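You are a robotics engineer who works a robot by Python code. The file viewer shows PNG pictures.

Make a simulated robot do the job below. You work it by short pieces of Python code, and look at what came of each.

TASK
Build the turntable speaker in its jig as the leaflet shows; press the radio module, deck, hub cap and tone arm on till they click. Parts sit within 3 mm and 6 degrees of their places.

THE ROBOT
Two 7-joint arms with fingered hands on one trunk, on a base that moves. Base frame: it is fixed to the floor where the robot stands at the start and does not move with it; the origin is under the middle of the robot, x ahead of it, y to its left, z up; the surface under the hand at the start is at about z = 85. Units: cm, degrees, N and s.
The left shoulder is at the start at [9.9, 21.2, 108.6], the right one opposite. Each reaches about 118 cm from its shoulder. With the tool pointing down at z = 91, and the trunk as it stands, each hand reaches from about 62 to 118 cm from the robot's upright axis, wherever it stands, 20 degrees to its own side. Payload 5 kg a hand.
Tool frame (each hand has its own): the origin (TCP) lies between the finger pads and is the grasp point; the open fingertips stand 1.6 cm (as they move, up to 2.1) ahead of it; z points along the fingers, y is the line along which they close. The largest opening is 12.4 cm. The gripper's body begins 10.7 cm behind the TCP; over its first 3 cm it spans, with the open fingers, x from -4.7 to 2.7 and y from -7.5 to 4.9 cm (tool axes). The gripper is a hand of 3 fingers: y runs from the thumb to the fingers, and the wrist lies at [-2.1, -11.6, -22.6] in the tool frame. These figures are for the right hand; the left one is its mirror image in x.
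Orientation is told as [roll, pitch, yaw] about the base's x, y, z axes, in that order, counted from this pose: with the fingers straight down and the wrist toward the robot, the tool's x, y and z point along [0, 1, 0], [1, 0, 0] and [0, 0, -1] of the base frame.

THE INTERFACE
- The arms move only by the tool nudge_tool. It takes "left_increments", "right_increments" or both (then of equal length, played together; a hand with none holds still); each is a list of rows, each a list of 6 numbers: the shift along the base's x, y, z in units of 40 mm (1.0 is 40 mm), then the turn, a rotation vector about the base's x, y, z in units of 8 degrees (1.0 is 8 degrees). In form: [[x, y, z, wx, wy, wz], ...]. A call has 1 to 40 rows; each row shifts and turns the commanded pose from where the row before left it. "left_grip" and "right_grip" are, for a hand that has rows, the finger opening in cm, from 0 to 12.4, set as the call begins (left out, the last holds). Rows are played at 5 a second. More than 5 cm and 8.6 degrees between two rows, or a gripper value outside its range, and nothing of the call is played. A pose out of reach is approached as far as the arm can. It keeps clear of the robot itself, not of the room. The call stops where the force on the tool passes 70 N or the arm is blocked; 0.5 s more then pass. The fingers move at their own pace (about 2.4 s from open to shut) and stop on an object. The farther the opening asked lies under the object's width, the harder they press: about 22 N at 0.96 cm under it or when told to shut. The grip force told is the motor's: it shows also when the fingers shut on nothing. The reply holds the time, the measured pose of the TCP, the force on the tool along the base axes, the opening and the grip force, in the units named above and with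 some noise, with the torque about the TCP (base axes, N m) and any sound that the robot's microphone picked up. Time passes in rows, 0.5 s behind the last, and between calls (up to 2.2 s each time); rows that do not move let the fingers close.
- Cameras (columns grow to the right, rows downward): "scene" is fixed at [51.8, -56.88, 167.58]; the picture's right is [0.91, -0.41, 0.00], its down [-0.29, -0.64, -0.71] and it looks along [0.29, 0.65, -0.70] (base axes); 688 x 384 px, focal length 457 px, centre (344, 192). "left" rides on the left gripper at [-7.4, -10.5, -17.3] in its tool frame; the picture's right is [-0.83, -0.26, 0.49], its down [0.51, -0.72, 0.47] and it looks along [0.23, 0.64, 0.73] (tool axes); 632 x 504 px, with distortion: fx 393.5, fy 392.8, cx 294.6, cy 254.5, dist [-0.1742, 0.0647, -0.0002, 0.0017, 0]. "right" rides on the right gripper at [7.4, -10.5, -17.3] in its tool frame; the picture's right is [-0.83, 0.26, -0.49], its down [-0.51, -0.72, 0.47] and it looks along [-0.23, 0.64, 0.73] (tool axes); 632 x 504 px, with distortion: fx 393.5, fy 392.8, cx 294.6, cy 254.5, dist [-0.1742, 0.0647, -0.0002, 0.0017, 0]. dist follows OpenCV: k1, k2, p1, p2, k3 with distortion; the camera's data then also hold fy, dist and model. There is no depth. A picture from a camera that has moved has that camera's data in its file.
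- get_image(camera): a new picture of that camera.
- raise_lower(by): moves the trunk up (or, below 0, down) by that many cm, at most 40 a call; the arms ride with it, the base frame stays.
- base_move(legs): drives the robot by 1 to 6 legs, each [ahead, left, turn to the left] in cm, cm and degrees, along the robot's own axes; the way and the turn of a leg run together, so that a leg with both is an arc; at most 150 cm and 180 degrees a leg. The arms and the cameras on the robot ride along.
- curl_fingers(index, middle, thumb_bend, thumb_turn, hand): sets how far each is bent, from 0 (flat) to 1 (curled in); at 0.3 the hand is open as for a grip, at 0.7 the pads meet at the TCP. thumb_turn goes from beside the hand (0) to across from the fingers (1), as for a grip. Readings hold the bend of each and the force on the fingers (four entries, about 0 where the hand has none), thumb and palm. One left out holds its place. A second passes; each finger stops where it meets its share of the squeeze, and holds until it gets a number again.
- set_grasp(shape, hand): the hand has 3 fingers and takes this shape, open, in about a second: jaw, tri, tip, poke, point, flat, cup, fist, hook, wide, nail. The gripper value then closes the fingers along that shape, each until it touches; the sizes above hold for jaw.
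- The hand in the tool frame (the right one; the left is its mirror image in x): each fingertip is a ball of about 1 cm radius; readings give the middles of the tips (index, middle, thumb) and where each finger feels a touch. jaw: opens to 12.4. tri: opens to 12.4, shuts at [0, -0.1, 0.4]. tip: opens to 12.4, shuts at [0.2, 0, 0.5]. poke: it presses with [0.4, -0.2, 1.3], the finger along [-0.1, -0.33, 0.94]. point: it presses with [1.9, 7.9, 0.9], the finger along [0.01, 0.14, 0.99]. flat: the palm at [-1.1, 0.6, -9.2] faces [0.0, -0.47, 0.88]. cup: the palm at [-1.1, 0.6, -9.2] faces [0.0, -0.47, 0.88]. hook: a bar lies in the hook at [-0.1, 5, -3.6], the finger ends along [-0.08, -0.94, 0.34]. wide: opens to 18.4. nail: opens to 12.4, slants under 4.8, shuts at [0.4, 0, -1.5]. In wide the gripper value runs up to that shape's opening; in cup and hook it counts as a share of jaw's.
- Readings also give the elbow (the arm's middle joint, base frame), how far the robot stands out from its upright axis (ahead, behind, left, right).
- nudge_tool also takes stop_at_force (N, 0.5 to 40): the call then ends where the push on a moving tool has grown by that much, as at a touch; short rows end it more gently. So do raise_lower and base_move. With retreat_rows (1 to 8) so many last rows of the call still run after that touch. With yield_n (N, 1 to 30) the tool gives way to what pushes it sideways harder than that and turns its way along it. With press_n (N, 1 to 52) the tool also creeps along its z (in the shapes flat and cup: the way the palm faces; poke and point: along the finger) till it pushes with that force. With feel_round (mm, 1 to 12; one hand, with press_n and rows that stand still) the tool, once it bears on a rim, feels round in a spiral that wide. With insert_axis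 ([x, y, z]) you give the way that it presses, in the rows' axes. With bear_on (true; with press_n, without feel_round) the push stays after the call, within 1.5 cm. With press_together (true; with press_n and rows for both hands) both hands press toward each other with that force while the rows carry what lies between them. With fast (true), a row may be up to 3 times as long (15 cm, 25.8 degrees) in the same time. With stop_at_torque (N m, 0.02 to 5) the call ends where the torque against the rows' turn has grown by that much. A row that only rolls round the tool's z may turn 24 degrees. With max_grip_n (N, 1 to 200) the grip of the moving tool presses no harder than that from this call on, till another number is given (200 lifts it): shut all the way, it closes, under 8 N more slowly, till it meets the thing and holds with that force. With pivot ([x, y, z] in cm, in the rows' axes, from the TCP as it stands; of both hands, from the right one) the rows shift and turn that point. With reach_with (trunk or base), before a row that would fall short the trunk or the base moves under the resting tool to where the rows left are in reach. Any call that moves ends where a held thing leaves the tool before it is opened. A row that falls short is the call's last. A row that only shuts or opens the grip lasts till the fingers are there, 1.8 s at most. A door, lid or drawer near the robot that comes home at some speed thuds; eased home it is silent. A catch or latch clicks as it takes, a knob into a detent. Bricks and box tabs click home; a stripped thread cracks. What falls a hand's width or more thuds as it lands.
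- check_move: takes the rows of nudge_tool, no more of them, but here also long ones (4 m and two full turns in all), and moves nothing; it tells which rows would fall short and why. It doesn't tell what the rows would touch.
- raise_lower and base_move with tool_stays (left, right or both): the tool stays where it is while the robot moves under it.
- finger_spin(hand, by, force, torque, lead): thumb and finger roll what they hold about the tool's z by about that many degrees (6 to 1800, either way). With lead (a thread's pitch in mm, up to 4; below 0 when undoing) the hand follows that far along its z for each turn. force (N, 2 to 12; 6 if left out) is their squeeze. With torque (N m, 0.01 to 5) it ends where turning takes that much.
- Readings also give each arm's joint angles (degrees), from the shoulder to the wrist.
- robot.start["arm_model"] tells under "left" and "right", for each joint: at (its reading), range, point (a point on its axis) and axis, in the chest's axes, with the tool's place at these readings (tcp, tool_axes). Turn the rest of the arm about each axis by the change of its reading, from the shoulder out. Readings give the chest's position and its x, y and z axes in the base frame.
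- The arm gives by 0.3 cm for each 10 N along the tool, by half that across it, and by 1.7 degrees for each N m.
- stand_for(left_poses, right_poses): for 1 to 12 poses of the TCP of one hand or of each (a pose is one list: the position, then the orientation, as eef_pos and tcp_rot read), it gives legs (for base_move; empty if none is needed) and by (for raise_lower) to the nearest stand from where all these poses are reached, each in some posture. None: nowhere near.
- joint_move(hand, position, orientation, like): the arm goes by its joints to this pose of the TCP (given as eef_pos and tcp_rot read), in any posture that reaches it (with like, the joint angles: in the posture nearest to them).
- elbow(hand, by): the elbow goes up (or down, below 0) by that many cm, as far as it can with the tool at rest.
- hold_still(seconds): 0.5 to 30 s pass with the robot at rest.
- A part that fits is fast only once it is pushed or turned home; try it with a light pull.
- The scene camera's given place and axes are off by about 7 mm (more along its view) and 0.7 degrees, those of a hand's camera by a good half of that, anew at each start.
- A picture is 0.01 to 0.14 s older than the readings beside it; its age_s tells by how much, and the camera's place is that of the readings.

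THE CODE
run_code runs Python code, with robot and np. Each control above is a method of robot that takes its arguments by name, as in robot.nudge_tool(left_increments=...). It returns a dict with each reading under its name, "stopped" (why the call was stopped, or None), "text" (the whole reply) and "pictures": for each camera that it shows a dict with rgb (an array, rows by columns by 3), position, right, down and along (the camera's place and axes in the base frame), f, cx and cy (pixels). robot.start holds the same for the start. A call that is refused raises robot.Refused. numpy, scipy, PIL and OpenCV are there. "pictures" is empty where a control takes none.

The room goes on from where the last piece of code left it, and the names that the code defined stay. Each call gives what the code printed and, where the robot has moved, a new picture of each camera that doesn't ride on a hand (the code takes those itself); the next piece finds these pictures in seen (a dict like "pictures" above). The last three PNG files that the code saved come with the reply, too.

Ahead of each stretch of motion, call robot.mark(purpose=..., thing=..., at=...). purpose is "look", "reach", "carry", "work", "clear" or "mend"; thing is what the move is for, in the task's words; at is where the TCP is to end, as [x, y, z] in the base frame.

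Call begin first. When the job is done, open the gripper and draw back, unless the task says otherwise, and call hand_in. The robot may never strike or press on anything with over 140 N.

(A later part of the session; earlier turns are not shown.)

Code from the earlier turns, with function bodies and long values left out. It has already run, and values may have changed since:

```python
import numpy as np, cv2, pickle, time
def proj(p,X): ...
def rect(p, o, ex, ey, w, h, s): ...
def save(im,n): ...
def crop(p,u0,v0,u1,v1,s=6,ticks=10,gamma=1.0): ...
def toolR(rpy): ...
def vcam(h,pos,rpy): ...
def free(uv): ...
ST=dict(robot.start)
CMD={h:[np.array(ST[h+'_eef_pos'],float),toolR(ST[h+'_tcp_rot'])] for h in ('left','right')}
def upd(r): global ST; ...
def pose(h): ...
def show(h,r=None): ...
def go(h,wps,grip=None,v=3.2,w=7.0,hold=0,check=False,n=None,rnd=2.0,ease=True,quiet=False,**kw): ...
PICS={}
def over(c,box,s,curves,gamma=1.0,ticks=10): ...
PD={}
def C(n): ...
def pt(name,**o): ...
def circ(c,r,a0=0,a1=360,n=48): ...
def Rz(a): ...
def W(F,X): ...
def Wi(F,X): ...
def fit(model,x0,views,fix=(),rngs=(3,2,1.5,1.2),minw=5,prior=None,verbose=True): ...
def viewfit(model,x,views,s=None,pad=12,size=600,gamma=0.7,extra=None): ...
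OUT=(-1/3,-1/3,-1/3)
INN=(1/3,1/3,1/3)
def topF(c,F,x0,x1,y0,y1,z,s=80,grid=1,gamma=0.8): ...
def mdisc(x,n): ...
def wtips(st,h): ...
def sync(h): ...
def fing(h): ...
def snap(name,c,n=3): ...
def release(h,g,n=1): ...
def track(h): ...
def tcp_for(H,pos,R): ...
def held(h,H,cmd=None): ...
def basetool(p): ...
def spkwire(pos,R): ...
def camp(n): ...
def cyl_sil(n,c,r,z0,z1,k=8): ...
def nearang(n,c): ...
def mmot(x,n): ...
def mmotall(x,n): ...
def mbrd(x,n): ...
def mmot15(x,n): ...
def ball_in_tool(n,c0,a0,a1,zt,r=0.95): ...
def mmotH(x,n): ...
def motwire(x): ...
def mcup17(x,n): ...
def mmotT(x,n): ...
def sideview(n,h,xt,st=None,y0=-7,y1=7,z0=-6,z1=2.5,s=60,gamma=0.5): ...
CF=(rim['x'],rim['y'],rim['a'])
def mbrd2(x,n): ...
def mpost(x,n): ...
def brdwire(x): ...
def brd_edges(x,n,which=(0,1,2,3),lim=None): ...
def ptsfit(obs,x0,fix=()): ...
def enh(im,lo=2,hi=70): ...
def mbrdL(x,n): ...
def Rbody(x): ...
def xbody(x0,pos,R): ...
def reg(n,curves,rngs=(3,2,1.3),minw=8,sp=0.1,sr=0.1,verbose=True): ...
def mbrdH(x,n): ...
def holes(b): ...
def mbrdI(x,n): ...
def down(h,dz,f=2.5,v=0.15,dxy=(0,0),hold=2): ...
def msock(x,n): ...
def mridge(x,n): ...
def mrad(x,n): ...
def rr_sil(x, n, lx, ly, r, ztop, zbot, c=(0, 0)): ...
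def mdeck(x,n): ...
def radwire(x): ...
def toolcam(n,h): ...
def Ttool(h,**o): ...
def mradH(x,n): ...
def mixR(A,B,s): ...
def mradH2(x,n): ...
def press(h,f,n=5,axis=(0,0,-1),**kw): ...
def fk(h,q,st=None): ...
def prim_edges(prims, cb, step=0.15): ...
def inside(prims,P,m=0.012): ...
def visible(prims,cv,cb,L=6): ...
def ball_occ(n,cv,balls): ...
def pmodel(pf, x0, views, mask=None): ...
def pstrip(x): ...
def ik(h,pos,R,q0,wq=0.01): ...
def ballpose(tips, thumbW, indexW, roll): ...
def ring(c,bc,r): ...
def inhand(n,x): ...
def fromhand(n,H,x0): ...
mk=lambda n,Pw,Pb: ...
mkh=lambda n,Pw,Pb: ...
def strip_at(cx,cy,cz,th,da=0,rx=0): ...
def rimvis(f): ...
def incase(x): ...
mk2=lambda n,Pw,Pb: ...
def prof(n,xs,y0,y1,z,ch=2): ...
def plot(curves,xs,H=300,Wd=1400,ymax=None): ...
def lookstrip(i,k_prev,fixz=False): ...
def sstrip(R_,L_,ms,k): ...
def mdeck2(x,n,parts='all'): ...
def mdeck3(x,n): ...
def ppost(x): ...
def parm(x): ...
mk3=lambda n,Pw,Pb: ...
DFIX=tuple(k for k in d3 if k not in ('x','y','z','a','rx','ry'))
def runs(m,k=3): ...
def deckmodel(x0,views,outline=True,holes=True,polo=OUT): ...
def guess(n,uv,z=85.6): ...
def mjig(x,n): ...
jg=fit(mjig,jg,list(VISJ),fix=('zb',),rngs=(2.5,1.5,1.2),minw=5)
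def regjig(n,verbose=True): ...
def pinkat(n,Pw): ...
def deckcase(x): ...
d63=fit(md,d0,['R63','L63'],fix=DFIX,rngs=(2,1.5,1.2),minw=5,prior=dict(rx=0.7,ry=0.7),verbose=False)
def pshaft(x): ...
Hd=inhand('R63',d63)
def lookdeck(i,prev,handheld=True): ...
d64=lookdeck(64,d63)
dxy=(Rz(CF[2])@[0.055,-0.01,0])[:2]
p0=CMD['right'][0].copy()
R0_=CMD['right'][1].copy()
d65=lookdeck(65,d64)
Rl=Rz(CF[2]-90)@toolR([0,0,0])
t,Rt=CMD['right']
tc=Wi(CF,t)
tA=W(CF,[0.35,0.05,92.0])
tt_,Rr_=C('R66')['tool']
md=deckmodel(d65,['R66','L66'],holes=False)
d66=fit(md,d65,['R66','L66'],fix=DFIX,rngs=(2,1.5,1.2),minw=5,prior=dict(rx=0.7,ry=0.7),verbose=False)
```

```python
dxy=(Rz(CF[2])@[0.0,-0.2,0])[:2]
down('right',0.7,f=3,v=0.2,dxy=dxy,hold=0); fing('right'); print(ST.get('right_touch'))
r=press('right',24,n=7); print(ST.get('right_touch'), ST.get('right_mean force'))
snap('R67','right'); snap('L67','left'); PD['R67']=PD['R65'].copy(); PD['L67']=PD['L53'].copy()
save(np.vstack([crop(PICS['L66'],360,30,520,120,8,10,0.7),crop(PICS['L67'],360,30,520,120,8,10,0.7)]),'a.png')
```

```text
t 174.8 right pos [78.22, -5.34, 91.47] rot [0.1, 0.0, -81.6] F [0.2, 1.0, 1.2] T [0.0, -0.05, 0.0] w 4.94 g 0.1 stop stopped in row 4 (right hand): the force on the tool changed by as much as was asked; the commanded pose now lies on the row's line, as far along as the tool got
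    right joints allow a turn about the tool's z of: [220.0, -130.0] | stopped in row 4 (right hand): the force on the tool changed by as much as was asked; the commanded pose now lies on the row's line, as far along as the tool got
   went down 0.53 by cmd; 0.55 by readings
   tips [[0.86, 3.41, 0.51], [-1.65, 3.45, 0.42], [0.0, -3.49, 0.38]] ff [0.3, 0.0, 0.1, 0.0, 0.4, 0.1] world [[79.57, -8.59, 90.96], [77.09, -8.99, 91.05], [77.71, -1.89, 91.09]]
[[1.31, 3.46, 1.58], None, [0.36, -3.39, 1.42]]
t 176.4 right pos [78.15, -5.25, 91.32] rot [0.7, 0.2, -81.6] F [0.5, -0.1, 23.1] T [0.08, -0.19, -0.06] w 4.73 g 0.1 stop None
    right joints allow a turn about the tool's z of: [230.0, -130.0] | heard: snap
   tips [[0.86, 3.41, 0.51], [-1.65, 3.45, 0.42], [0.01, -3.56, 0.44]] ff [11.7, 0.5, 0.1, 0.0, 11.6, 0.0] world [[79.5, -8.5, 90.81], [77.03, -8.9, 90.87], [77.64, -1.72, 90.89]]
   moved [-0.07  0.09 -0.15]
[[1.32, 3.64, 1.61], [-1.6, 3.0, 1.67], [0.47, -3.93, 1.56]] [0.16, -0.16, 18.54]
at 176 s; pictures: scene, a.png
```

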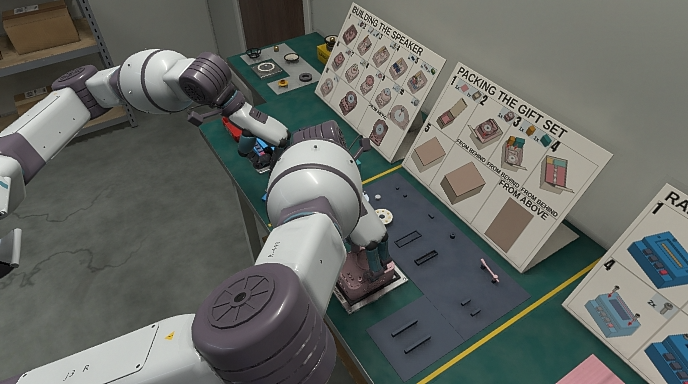

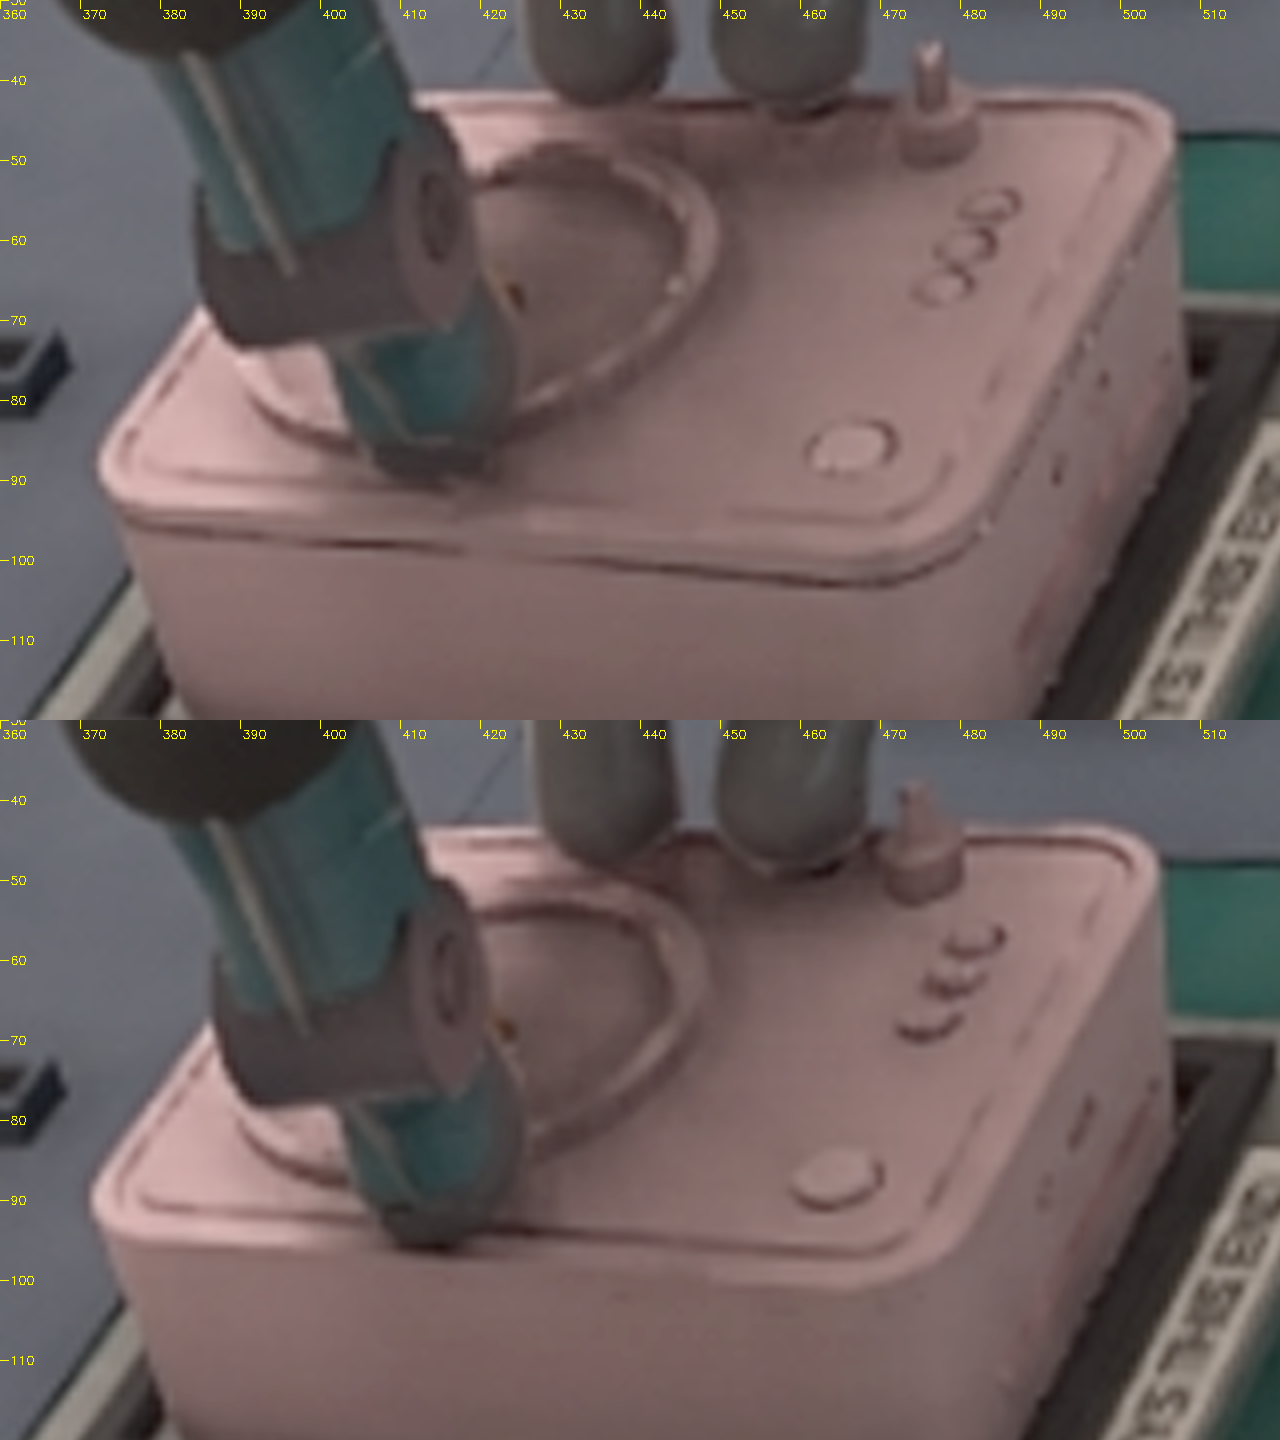

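```python
def views_of(X,maxd=45):
    out=[]
    for n,p in PICS.items():
        if n[0]=='S': continue
        try:
            c=C(n); uv=proj(c,np.array([X]))[0]; d=X-c['position']; u=uv[0] if n[0]=='L' else 589-uv[0]
            if np.dot(d,c['along'])>0.6*np.linalg.norm(d) and 10<uv[0]<620 and 10<uv[1]<494 and free(np.array([[u,uv[1]]]))[0]>0 and np.linalg.norm(d)<maxd: out.append((round(float(np.linalg.norm(d)),1),n,c['position'].round(0).tolist()))
        except Exception as e: pass
    out.sort(); res=[]
    for o in out:
        if all(np.linalg.norm(np.array(o[2])-r[2])>2 for r in res): res.append(o)
    return res
OB={'led':np.array([89.18,7.65,86.23]),'label':np.array([86.51,15.36,86.23]),'platter':np.array([75,10.9,86.39]),'cap':np.array([92.3,14.3,85.8])}
for k,X in OB.items(): print(k,views_of(X,60))
def multi(X,names,hwcm,size=460,gamma=0.8):
    ims=[]
    for n in names:
        c=C(n); uv=proj(c,np.array([X]))[0]; hw=hwcm*393/np.dot(X-c['position'],c['along'])
        im=crop(c,uv[0]-hw,uv[1]-hw,uv[0]+hw,uv[1]+hw,size/2/hw,10,gamma); o=np.zeros((size,size,3),np.uint8); o[:im.shape[0],:im.shape[1]]=im[:size,:size]; cv2.putText(o,n,(size-50,size-8),0,0.5,(255,255,255),1); ims.append(o)
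    return np.hstack(ims)
save(np.vstack([multi(OB['led'],['L45','R42','L3','L20'],3.5),multi(OB['label'],['L45','R42','L3','L20'],3.5),multi(OB['cap'],['L45','R20','L3','L20'],1.8)]),'a.png')
save(multi(OB['platter'],['L45','L3','R20'],5.8,size=620),'b.png')
```

```text
led [(18.5, 'L11', [83.0, 10.0, 103.0]), (18.5, 'L16', [83.0, 3.0, 103.0]), (18.8, 'L21', [86.0, 17.0, 102.0]), (22.0, 'L15', [83.0, 3.0, 107.0]), (23.8, 'L26', [92.0, 26.0, 102.0]), (31.4, 'L3', [87.0, 16.0, 116.0]), (43.9, 'R3', [74.0, -21.0, 116.0]), (45.0, 'L45', [56.0, 23.0, 113.0]), (48.6, 'R20', [64.0, -24.0, 113.0]), (54.9, 'L0', [66.0, 30.0, 131.0])]
label [(16.0, 'L21', [86.0, 17.0, 102.0]), (19.2, 'L26', [92.0, 26.0, 102.0]), (30.1, 'L3', [87.0, 16.0, 116.0]), (51.2, 'L0', [66.0, 30.0, 131.0]), (52.8, 'R32', [65.0, -24.0, 113.0])]
platter [(28.2, 'L4', [74.0, 4.0, 114.0]), (34.5, 'L49', [56.0, 23.0, 113.0])]
cap [(17.7, 'L21', [86.0, 17.0, 102.0]), (19.4, 'L26', [92.0, 26.0, 102.0]), (31.0, 'L3', [87.0, 16.0, 116.0]), (54.4, 'L0', [66.0, 30.0, 131.0]), (55.0, 'R20', [64.0, -24.0, 113.0])]
at 176 s; pictures: a.png, b.png
```

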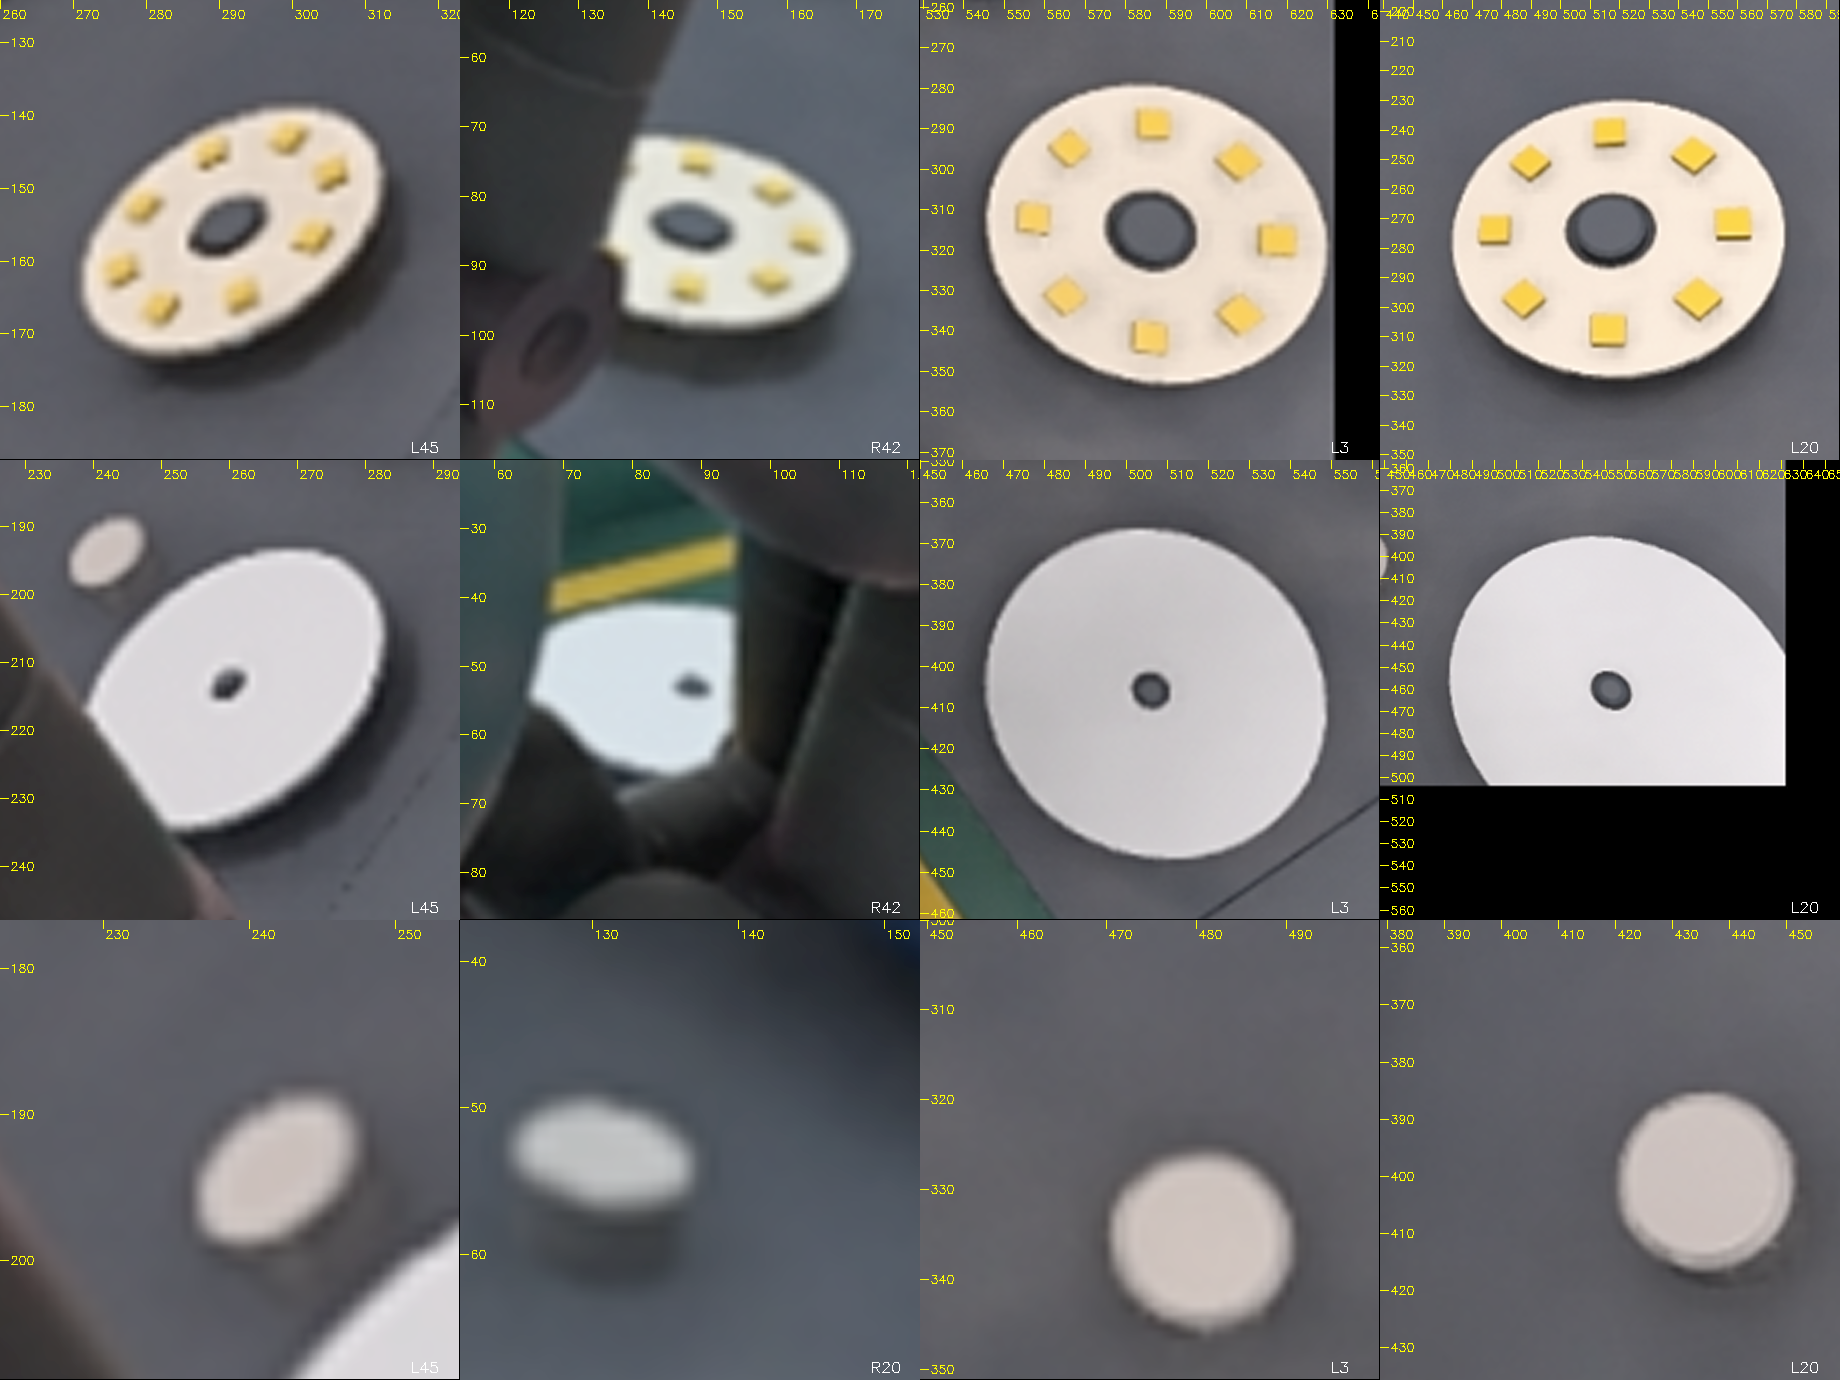

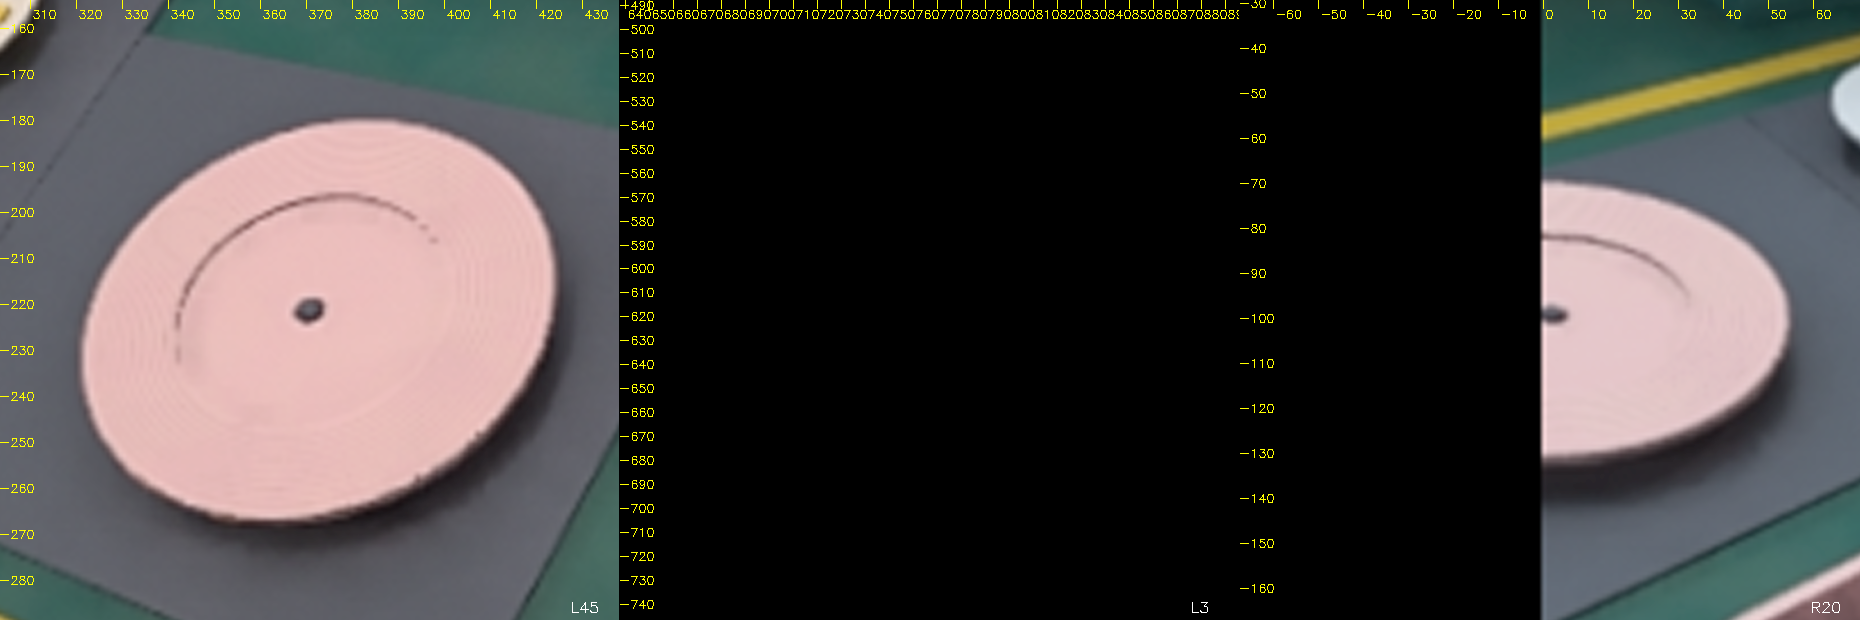

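```python
save(np.hstack([cv2.resize(PICS[n]['rgb'],None,fx=1.5,fy=1.5,interpolation=cv2.INTER_CUBIC) for n in ('L1','L2')]),'a.png')
def mled(x,n):
    o=[(circ((x['x'],x['y'],x['z']),x['r']),OUT),(circ((x['x'],x['y'],x['z']),x['rh'],n=24),INN)]
    return o
led=dict(x=89.18,y=7.65,z=86.23,r=2.515,rh=0.65); led=fit(mled,led,['L45','L20','L15','L3','R3b','R20'],rngs=(2.5,1.5,1.2),minw=10)
lab=dict(x=86.51,y=15.36,z=86.23,r=2.615,rh=0.3); lab=fit(mled,lab,['L45','L20','L3','L0','R20'],rngs=(2.5,1.5,1.2),minw=10)
pla=dict(x=75.0,y=10.9,z=86.39,r=4.586,rh=0.3); pla=fit(mled,pla,['L45','L4','R20'],rngs=(2.5,1.5,1.2),minw=10)
cp=dict(x=92.3,y=14.3,z=86.1,r=0.7); X=pt('cap',L45=(241.9,193.8),R20=(130.7,53.2),L3=(480.5,335.7),L20=(436,400.8)); cp.update(x=X[0],y=X[1],z=X[2])
cp=fit(mdisc,cp,['L45','R20','L3','L20'],rngs=(2,1.5,1.2),minw=8)
im=topF(C('L20'),(led['x'],led['y'],CF[2]),-3,3,-3,3,led['z']+0.08,s=110,grid=1)
save(np.hstack([im,viewfit(mled,led,['L20'],size=660)[:im.shape[0]]]),'b.png')
```

```text
{'x': 89.18, 'y': 7.654, 'z': 86.251, 'r': 2.512, 'rh': 0.686} med 0.17 416
{'x': 86.507, 'y': 15.356, 'z': 86.26, 'r': 2.609, 'rh': 0.298} med 0.09 334
{'x': 75.018, 'y': 10.874, 'z': 86.407, 'r': 4.572, 'rh': 0.294} med 0.2 162
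cap [91.45 14.33 85.93] e 0.5
{'x': 91.459, 'y': 14.34, 'z': 85.932, 'r': 0.692} med 0.17 196
at 176 s; pictures: a.png, b.png
```

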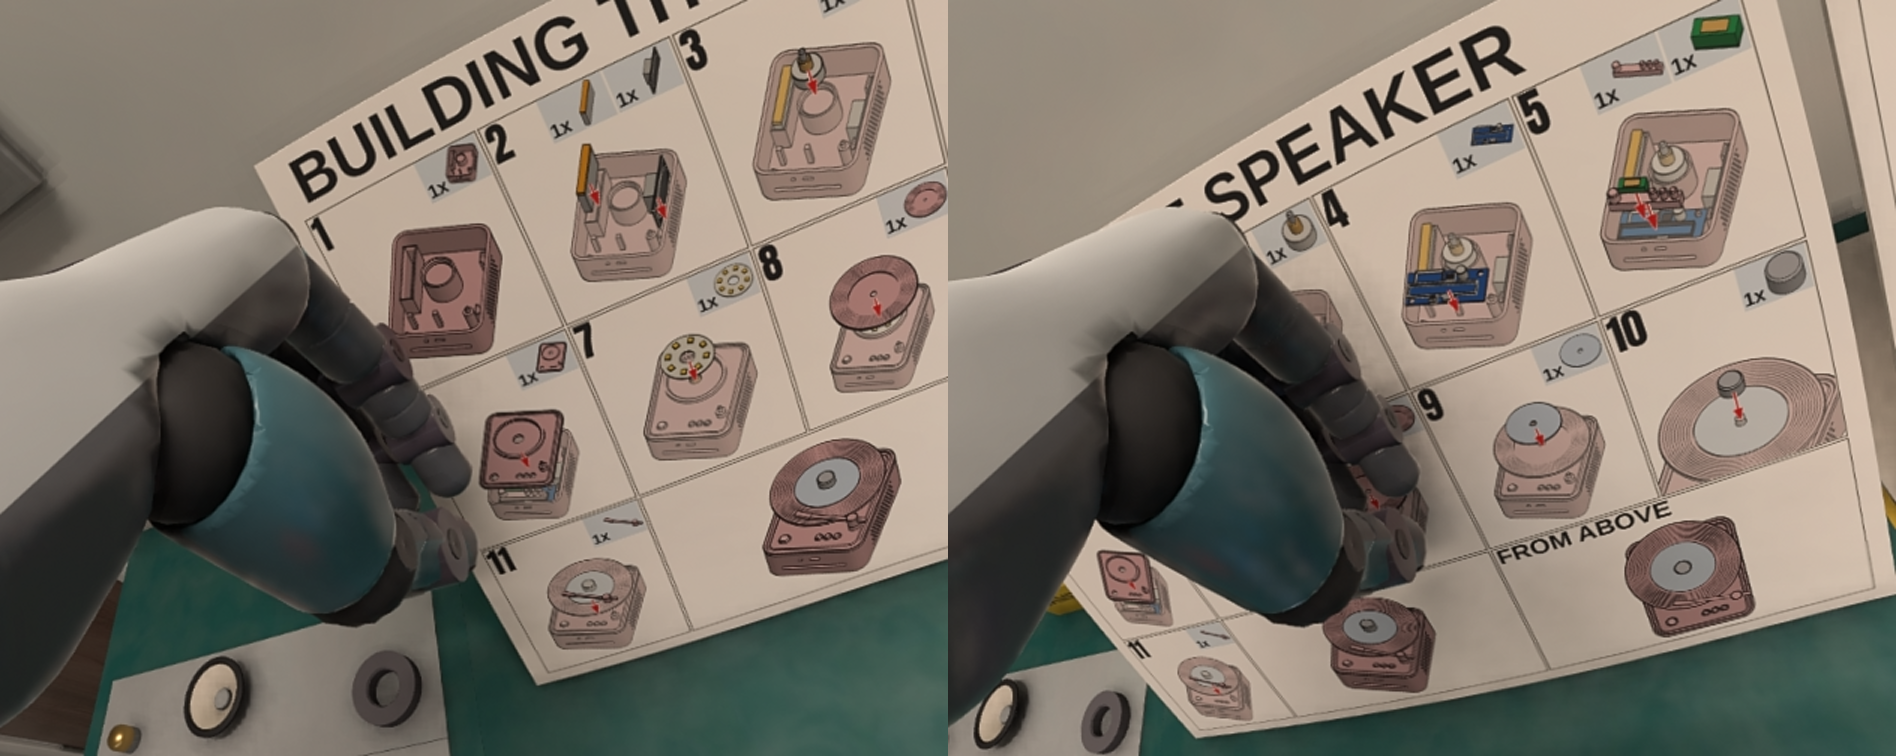

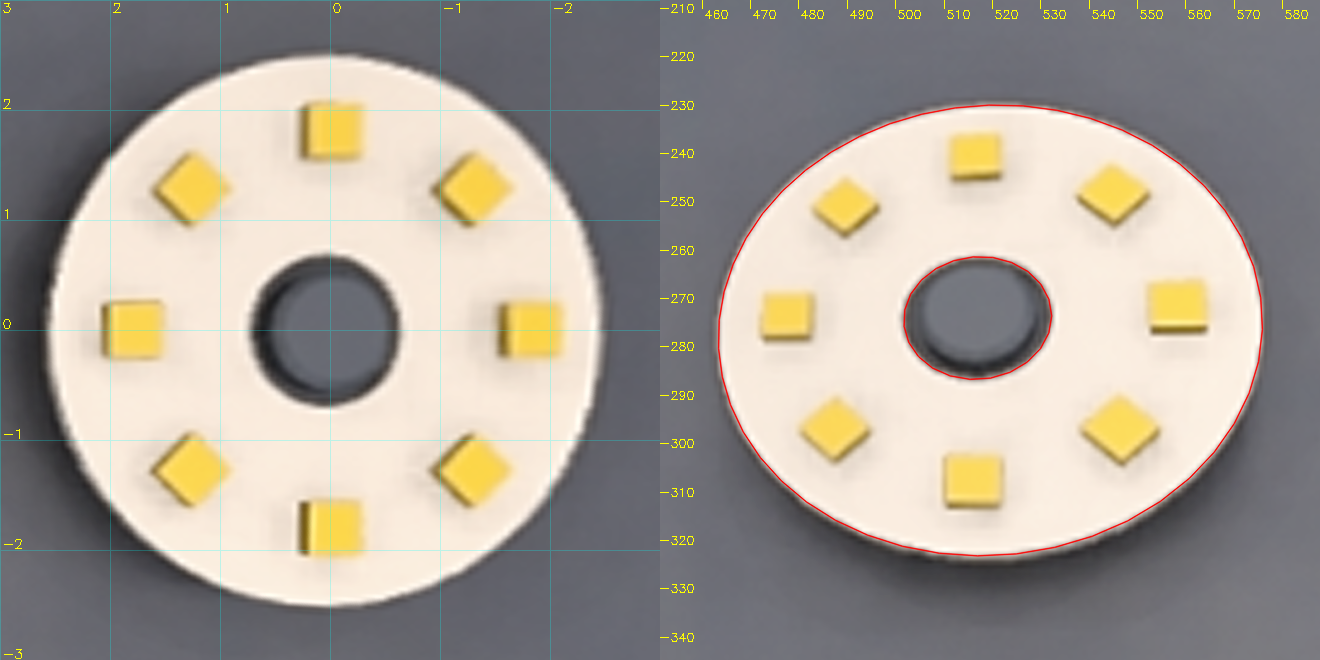

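```python
SH=W(CF,[1.72,0.39,90.4]); print(SH)
pts=np.vstack([circ(SH,3.2,n=9),SH+[0,0,1.5]])
best=[]
rng_=np.random.default_rng(0)
for i in range(30000):
    pos=np.array([rng_.uniform(78,96),rng_.uniform(-27,-17),rng_.uniform(93,99)]); rpy=[rng_.uniform(0,40),rng_.uniform(-20,15),rng_.uniform(0,35)]
    c=vcam('right',pos,rpy); uv=proj(c,pts)
    if uv[:,0].min()<15 or uv[:,1].min()<15 or uv[:,1].max()>490 or uv[:,0].max()>280: continue
    if (np.array([np.dot(p-c['position'],c['along']) for p in pts])<10).any(): continue
    d=SH-c['position']; best.append((np.degrees(np.arctan2(d[1],d[0])),np.linalg.norm(d),np.degrees(np.arcsin(-d[2]/np.linalg.norm(d))),pos,rpy,uv[-1]))
best.sort(key=lambda b:-(b[0]-1.5*b[1]))
q0=np.array([96.0,53.3,-38.9,108.1,-104.4,81.4,-158.5])
for b in best[:12]:
    q,e=ik('right',b[3],toolR(b[4]),q0); print('az %.0f d %.0f el %.0f'%b[:3],b[3].round(1),np.round(b[4]),b[5].round(0),q.round(0),round(e,2))
```

```text
[79.59 -4.72 90.4 ]
az 126 d 36 el 48 [ 95.8 -17.1  96.8] [37. 14. 34.] [ 49. 386.] [ 116.   26.  -46.   48.  -90.   90. -172.] 2.13
az 124 d 36 el 49 [ 95.3 -18.3  96.9] [34. 15. 34.] [ 39. 364.] [ 117.   27.  -49.   50.  -91.   90. -172.] 2.13
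az 121 d 35 el 45 [ 94.4 -17.7  95.1] [40. 12. 35.] [ 50. 367.] [ 112.   27.  -43.   51.  -90.   90. -172.] 1.91
az 115 d 32 el 48 [ 92.5 -17.3  93.7] [37. 13. 21.] [ 39. 402.] [ 106.   30.  -40.   62.  -95.   87. -163.] 0.02
az 117 d 33 el 44 [ 93.4 -17.5  93.5] [40. 10. 34.] [ 42. 359.] [ 108.   28.  -41.   56.  -90.   88. -172.] 1.48
az 120 d 36 el 49 [ 95.8 -17.4  97.5] [38.  9. 28.] [ 41. 419.] [ 113.   27.  -43.   52.  -91.   86. -172.] 0.79
az 116 d 34 el 46 [ 93.5 -18.8  94.3] [40. 15. 18.] [ 36. 426.] [ 107.   30.  -39.   59.  -95.   87. -160.] 0.02
az 119 d 35 el 51 [ 94.1 -17.9  97.4] [36. 14. 21.] [ 54. 425.] [ 111.   28.  -40.   57.  -96.   89. -164.] 0.02
az 113 d 32 el 56 [ 91.6 -17.3  96.3] [28. 12. 27.] [ 49. 358.] [ 110.   29.  -42.   63.  -98.   91. -168.] 0.02
az 120 d 37 el 50 [ 94.6 -18.   98.6] [37. 12. 31.] [ 64. 387.] [ 115.   27.  -44.   51.  -91.   91. -172.] 1.03
az 112 d 32 el 60 [ 90.4 -17.5  96.9] [24. 15. 18.] [ 49. 373.] [ 110.   32.  -44.   70. -103.   91. -157.] 0.02
az 114 d 33 el 55 [ 91.7 -17.5  97. ] [30. 13. 30.] [ 60. 349.] [ 112.   28.  -42.   60.  -96.   93. -172.] 0.02
at 176 s; pictures: none, as the robot has not moved
```

```python
RO=(np.array([90.5,-19.5,95.0]),[33,8,20])
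c=vcam('right',*RO); print(c['position'],proj(c,np.vstack([circ(SH,4.7,n=5),SH])).round(0).tolist())
t,Rt=CMD['right']
robot.mark(purpose='clear',thing='deck',at=RO[0].tolist())
wps=[(t+[0,0,3.8],Rt),([83,-12,97],[14,2,-35]),RO]
go('right',wps,check=True)
go('right',wps,v=3.0,w=7.5,rnd=3)
robot.mark(purpose='reach',thing='LED ring',at=[89.2,8.0,85.6])
r=upd(robot.set_grasp(shape='nail',hand='left')); show('left'); fing('left')
snap('R68','right'); snap('L68','left'); PD['L68']=PD['L53'].copy()
save(cv2.resize(PICS['R68']['rgb'],None,fx=2,fy=2,interpolation=cv2.INTER_CUBIC),'a.png')
save(crop(PICS['L68'],350,20,550,160,6,10,0.7),'b.png')
print(pose('left')[0],CMD['left'][0])
```

```text
[ 84.28 -25.16 114.94] [[94.0, 321.0], [15.0, 335.0], [-4.0, 424.0], [86.0, 410.0], [94.0, 321.0], [48.0, 370.0]]
every row is in reach
right fingertips at the last pose, as now bent (base frame): [[93.4, -17.5, 93.4], [93.9, -19.4, 92.1], [87.2, -20.5, 94.0]]
t 180.4 right pos [90.68, -19.52, 93.88] rot [33.0, 8.1, 20.1] F [-0.5, -0.5, -0.4] T [-0.05, 0.02, 0.0] w 4.86 g 0.1 stop None
    right joints allow a turn about the tool's z of: [130.0, 0.0]
t 181.3 left pos [67.93, 22.94, 95.44] rot [-5.0, -0.4, -27.8] F [-0.1, -0.2, 0.5] T [-0.01, 0.02, 0.0] w 11.36 g 0.1 stop None
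   tips [[-0.09, 6.7, 0.37], [1.35, -0.46, -5.68], [-0.15, -6.78, 0.34]] ff [0.1, 0.0, 0.1, 0.0, 0.0, 0.0] world [[73.8, 19.71, 95.13], [68.35, 24.8, 100.98], [61.85, 25.94, 95.07]]
[67.93 22.94 95.44] [68. 23. 96.]
at 182 s; pictures: scene, a.png, b.png
```

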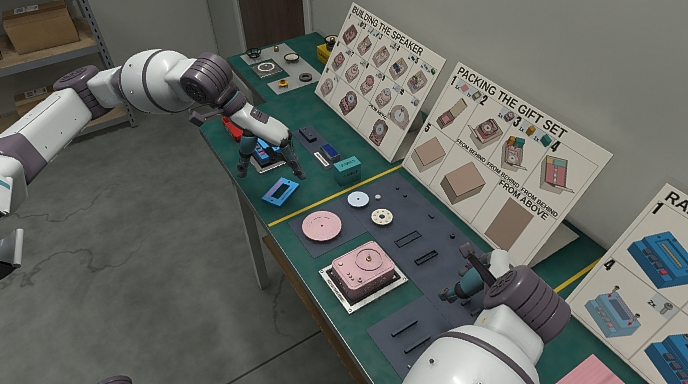

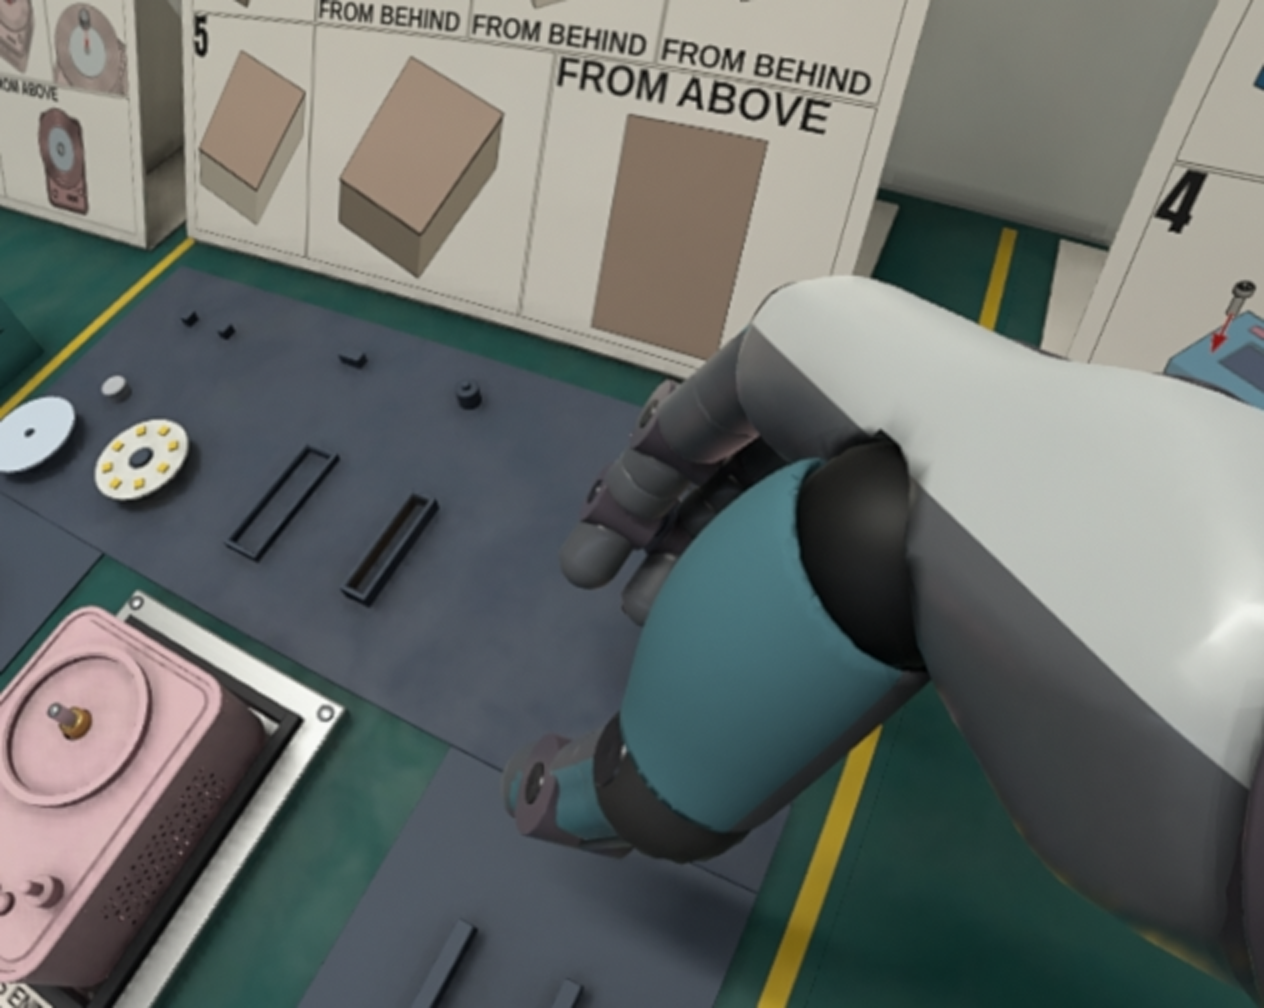

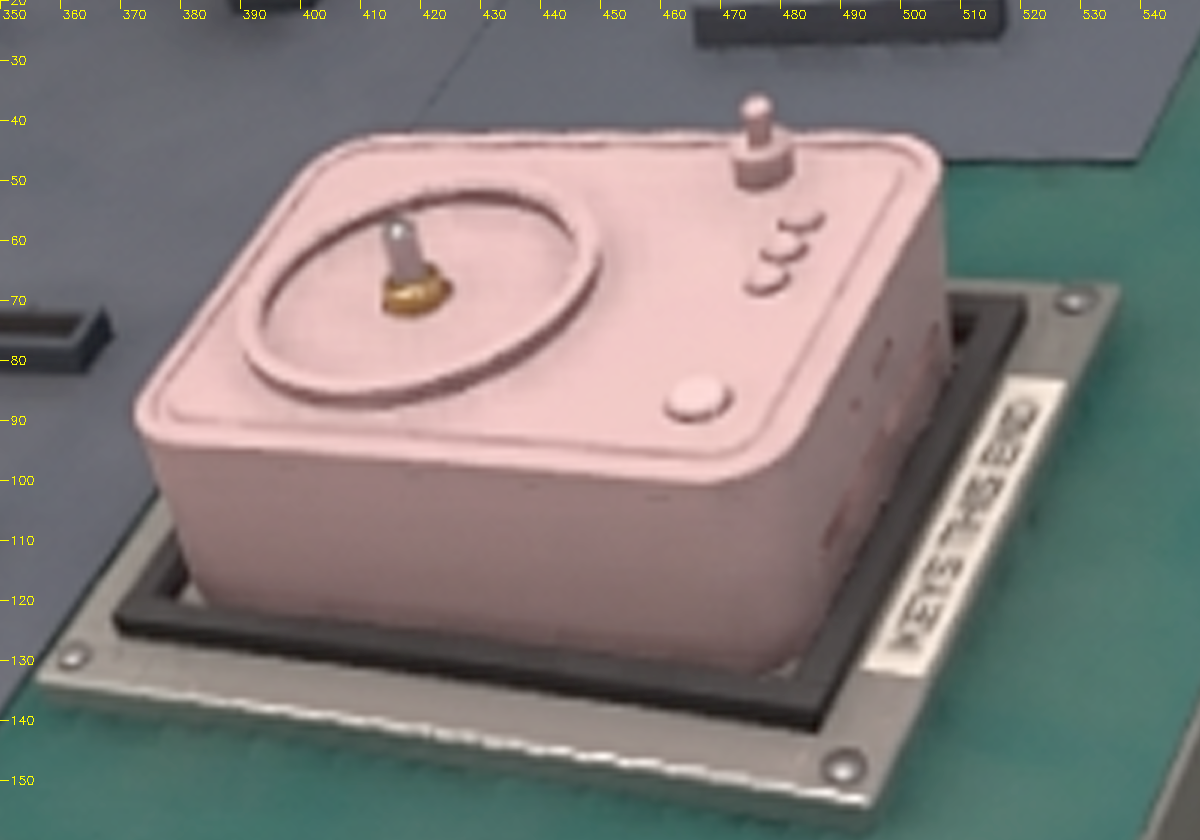

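```python
sync('right'); CMD['left'][0]=np.array([67.97,22.99,95.5])
YL=CF[2]-22.5; RL_=toolR([0,0,YL])
LEDc=np.array([led['x'],led['y'],led['z']])
tp=LEDc-RL_@[-0.38,-0.05,0]; tp[2]=88.6
go('left',[([84,11.5,94],[0,0,YL-2]),(tp+[0,0,2],RL_),(tp,RL_)],grip=5.0,v=2.6,rnd=2,hold=3); fing('left'); track('left'); print(ST['left_bend'])
snap('L69','left'); snap('R69','right')
wt=wtips(ST,'left')
def ballrings(c,wt): return [(ring(c,wt[0],0.93),(0,255,255)),(ring(c,wt[2],1.1),(0,255,255))]
c=C('L69'); a=over(c,np.array([200,230,420,450]),4,[(k[0],(255,0,0)) for k in mled(led,'L69')]+ballrings(c,wt),0.7)
c=C('R69'); b=over(c,np.array([0,160,140,300]),880/140,[(k[0],(255,0,0)) for k in mled(led,'R69')]+ballrings(c,wt),0.6)
save(np.hstack([a[:879],b[:879]]),'a.png')
```

```text
t 185.2 left pos [89.27, 8.12, 88.63] rot [-0.2, -0.6, -13.7] F [0.3, -0.1, -0.9] T [0.01, 0.0, -0.03] w 5.06 g 0.1 stop None
    left joints allow a turn about the tool's z of: [140.0, -160.0]
   tips [[-0.27, 3.57, -1.29], [1.35, -0.46, -5.68], [-0.27, -3.49, -1.53]] ff [0.0, 0.0, 0.0, 0.1, 0.0, 0.0] world [[92.66, 7.02, 89.96], [89.09, 9.57, 94.3], [85.8, 8.69, 90.12]]
   meas-cmd [-0.05  0.11  0.03] mean [-0.06  0.06 -0.03] rot err [-0.34 -0.53  0.23]
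[0.62, 0.93, 0.44, 1.0]
at 185 s; pictures: scene, a.png
```

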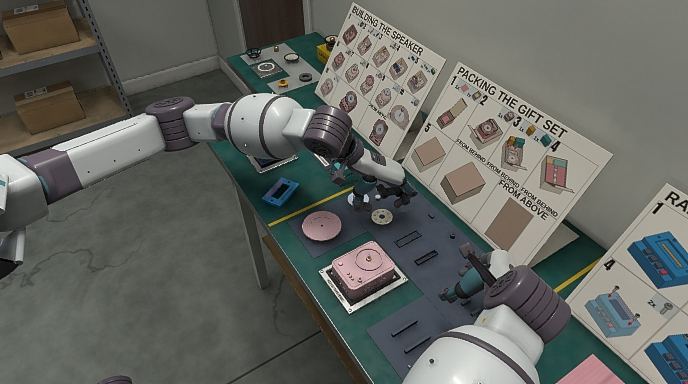

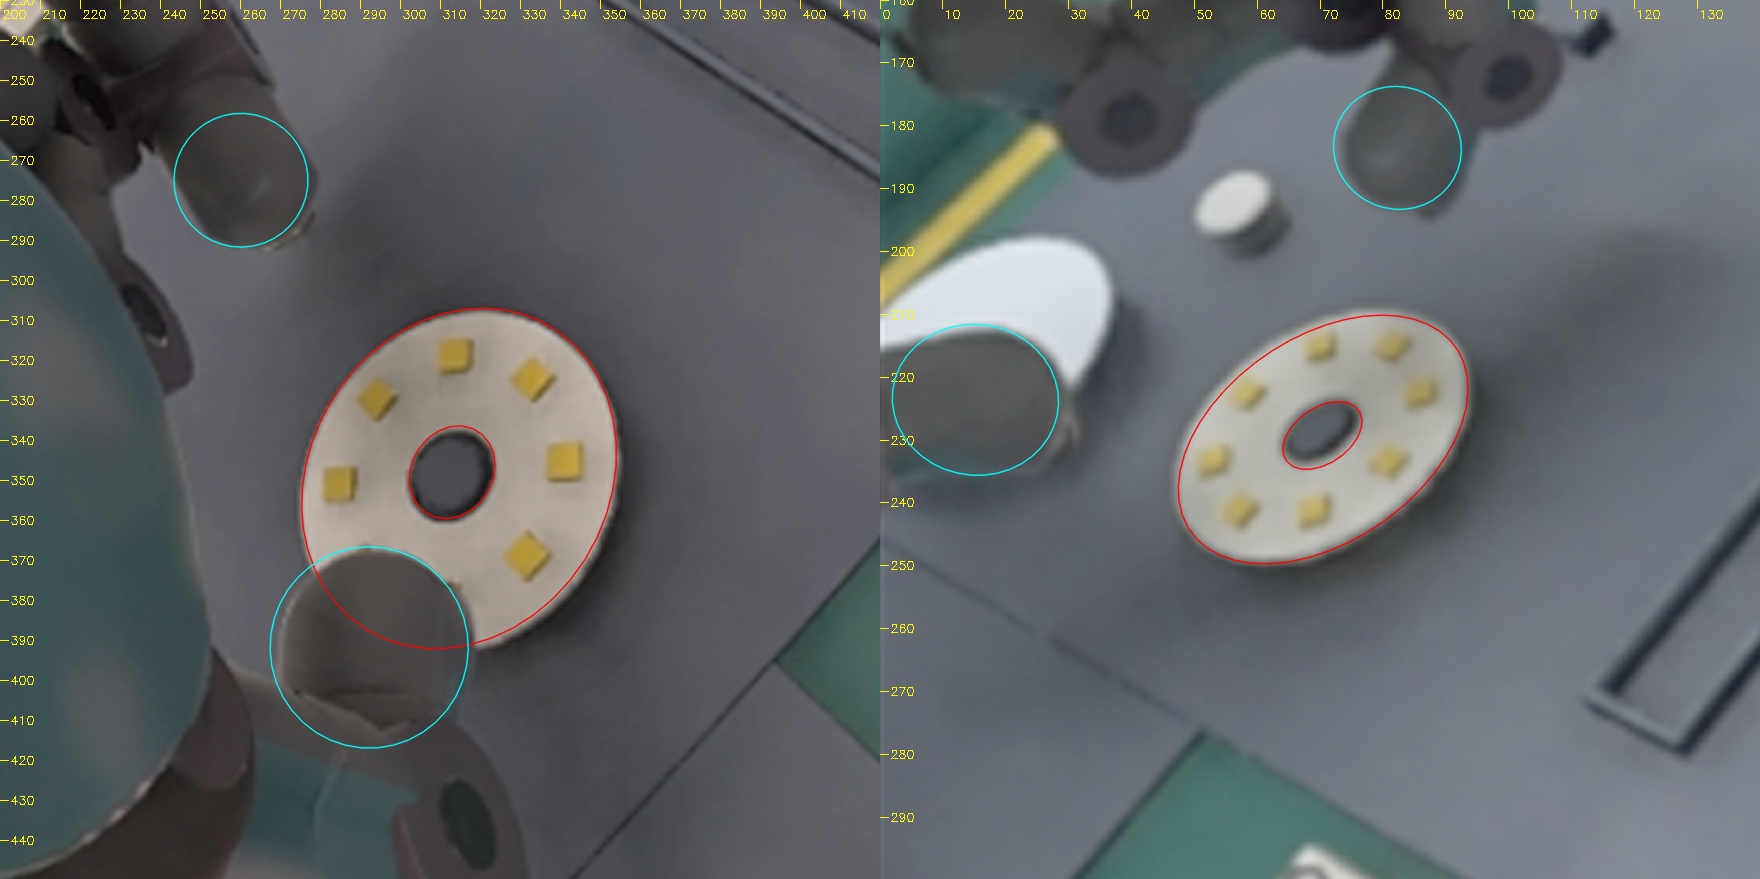

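```python
def regon(n,curves,**k): return reg(n,curves,**k)
LEDCV=lambda:mled(led,None)
def seg_ok(cv,m): return [cv[g] for g in runs(m)]
o=circ(LEDc,led['r']); u=proj(C('L69'),o); 
cvs=[(k,OUT) for k in seg_ok(o,np.hypot(*(u-[292,392]).T)>30)]+[(circ(LEDc,led['rh'],n=24),INN)]
reg('L69',cvs,minw=8); reg('R69',mled(led,None)+mjig(jg,'R68') if False else mled(led,None),minw=8)
t_,R_=C('L69')['tool']
def side(n,xt,y0=-6,y1=6,z0=-4,z1=1.5,s=130,gamma=0.55,tool=None):
    t,R=tool or (t_,R_)
    im=rect(C(n),t+R@[xt,y0,z0],R[:,1],R[:,2],y1-y0,z1-z0,s); im=(255*(im/255.)**gamma).astype(np.uint8); ov=im.copy()
    for y in np.arange(np.ceil(y0),y1+.01,0.5):
        c_=int((y-y0)*s); cv2.line(ov,(c_,0),(c_,im.shape[0]),(0,255,255),1)
        for I in (im,ov): cv2.putText(I,'%g'%y,(c_+2,12),0,0.45,(255,255,0),1)
    for z in np.arange(np.ceil(z0),z1+.01,0.5):
        r=int((z-z0)*s); cv2.line(ov,(0,r),(im.shape[1],r),(0,255,255),1)
        for I in (im,ov): cv2.putText(I,'%g'%z,(2,r-2),0,0.45,(255,255,0),1)
    return cv2.addWeighted(im,0.85,ov,0.15,0)
save(np.vstack([side('R69',-0.27,z0=-3.5,z1=0.5),side('L69',-0.27,z0=-3.5,z1=0.5)]),'a.png')
save(np.hstack([crop(PICS['L69'],245,260,295,310,13,5,0.5),crop(PICS['R69'],70,170,105,205,650/35,5,0.5),crop(PICS['R69'],5,205,40,240,650/35,5,0.5)]),'b.png')
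print(R_.T@(C('R69')['position']-t_))
```

```text
reg L69 [ 0.06 -0.04 -0.02 -0.    0.01  0.  ] n 61 med 0.12 tool-cmd [ 0.06  0.01 -0.01]
reg R69 [-0.02 -0.   -0.05 -0.05 -0.    0.01] n 72 med 0.28 tool-cmd [-0.02 -0.02 -0.05]
[-34.05   3.41 -25.02]
at 185 s; pictures: a.png, b.png
```

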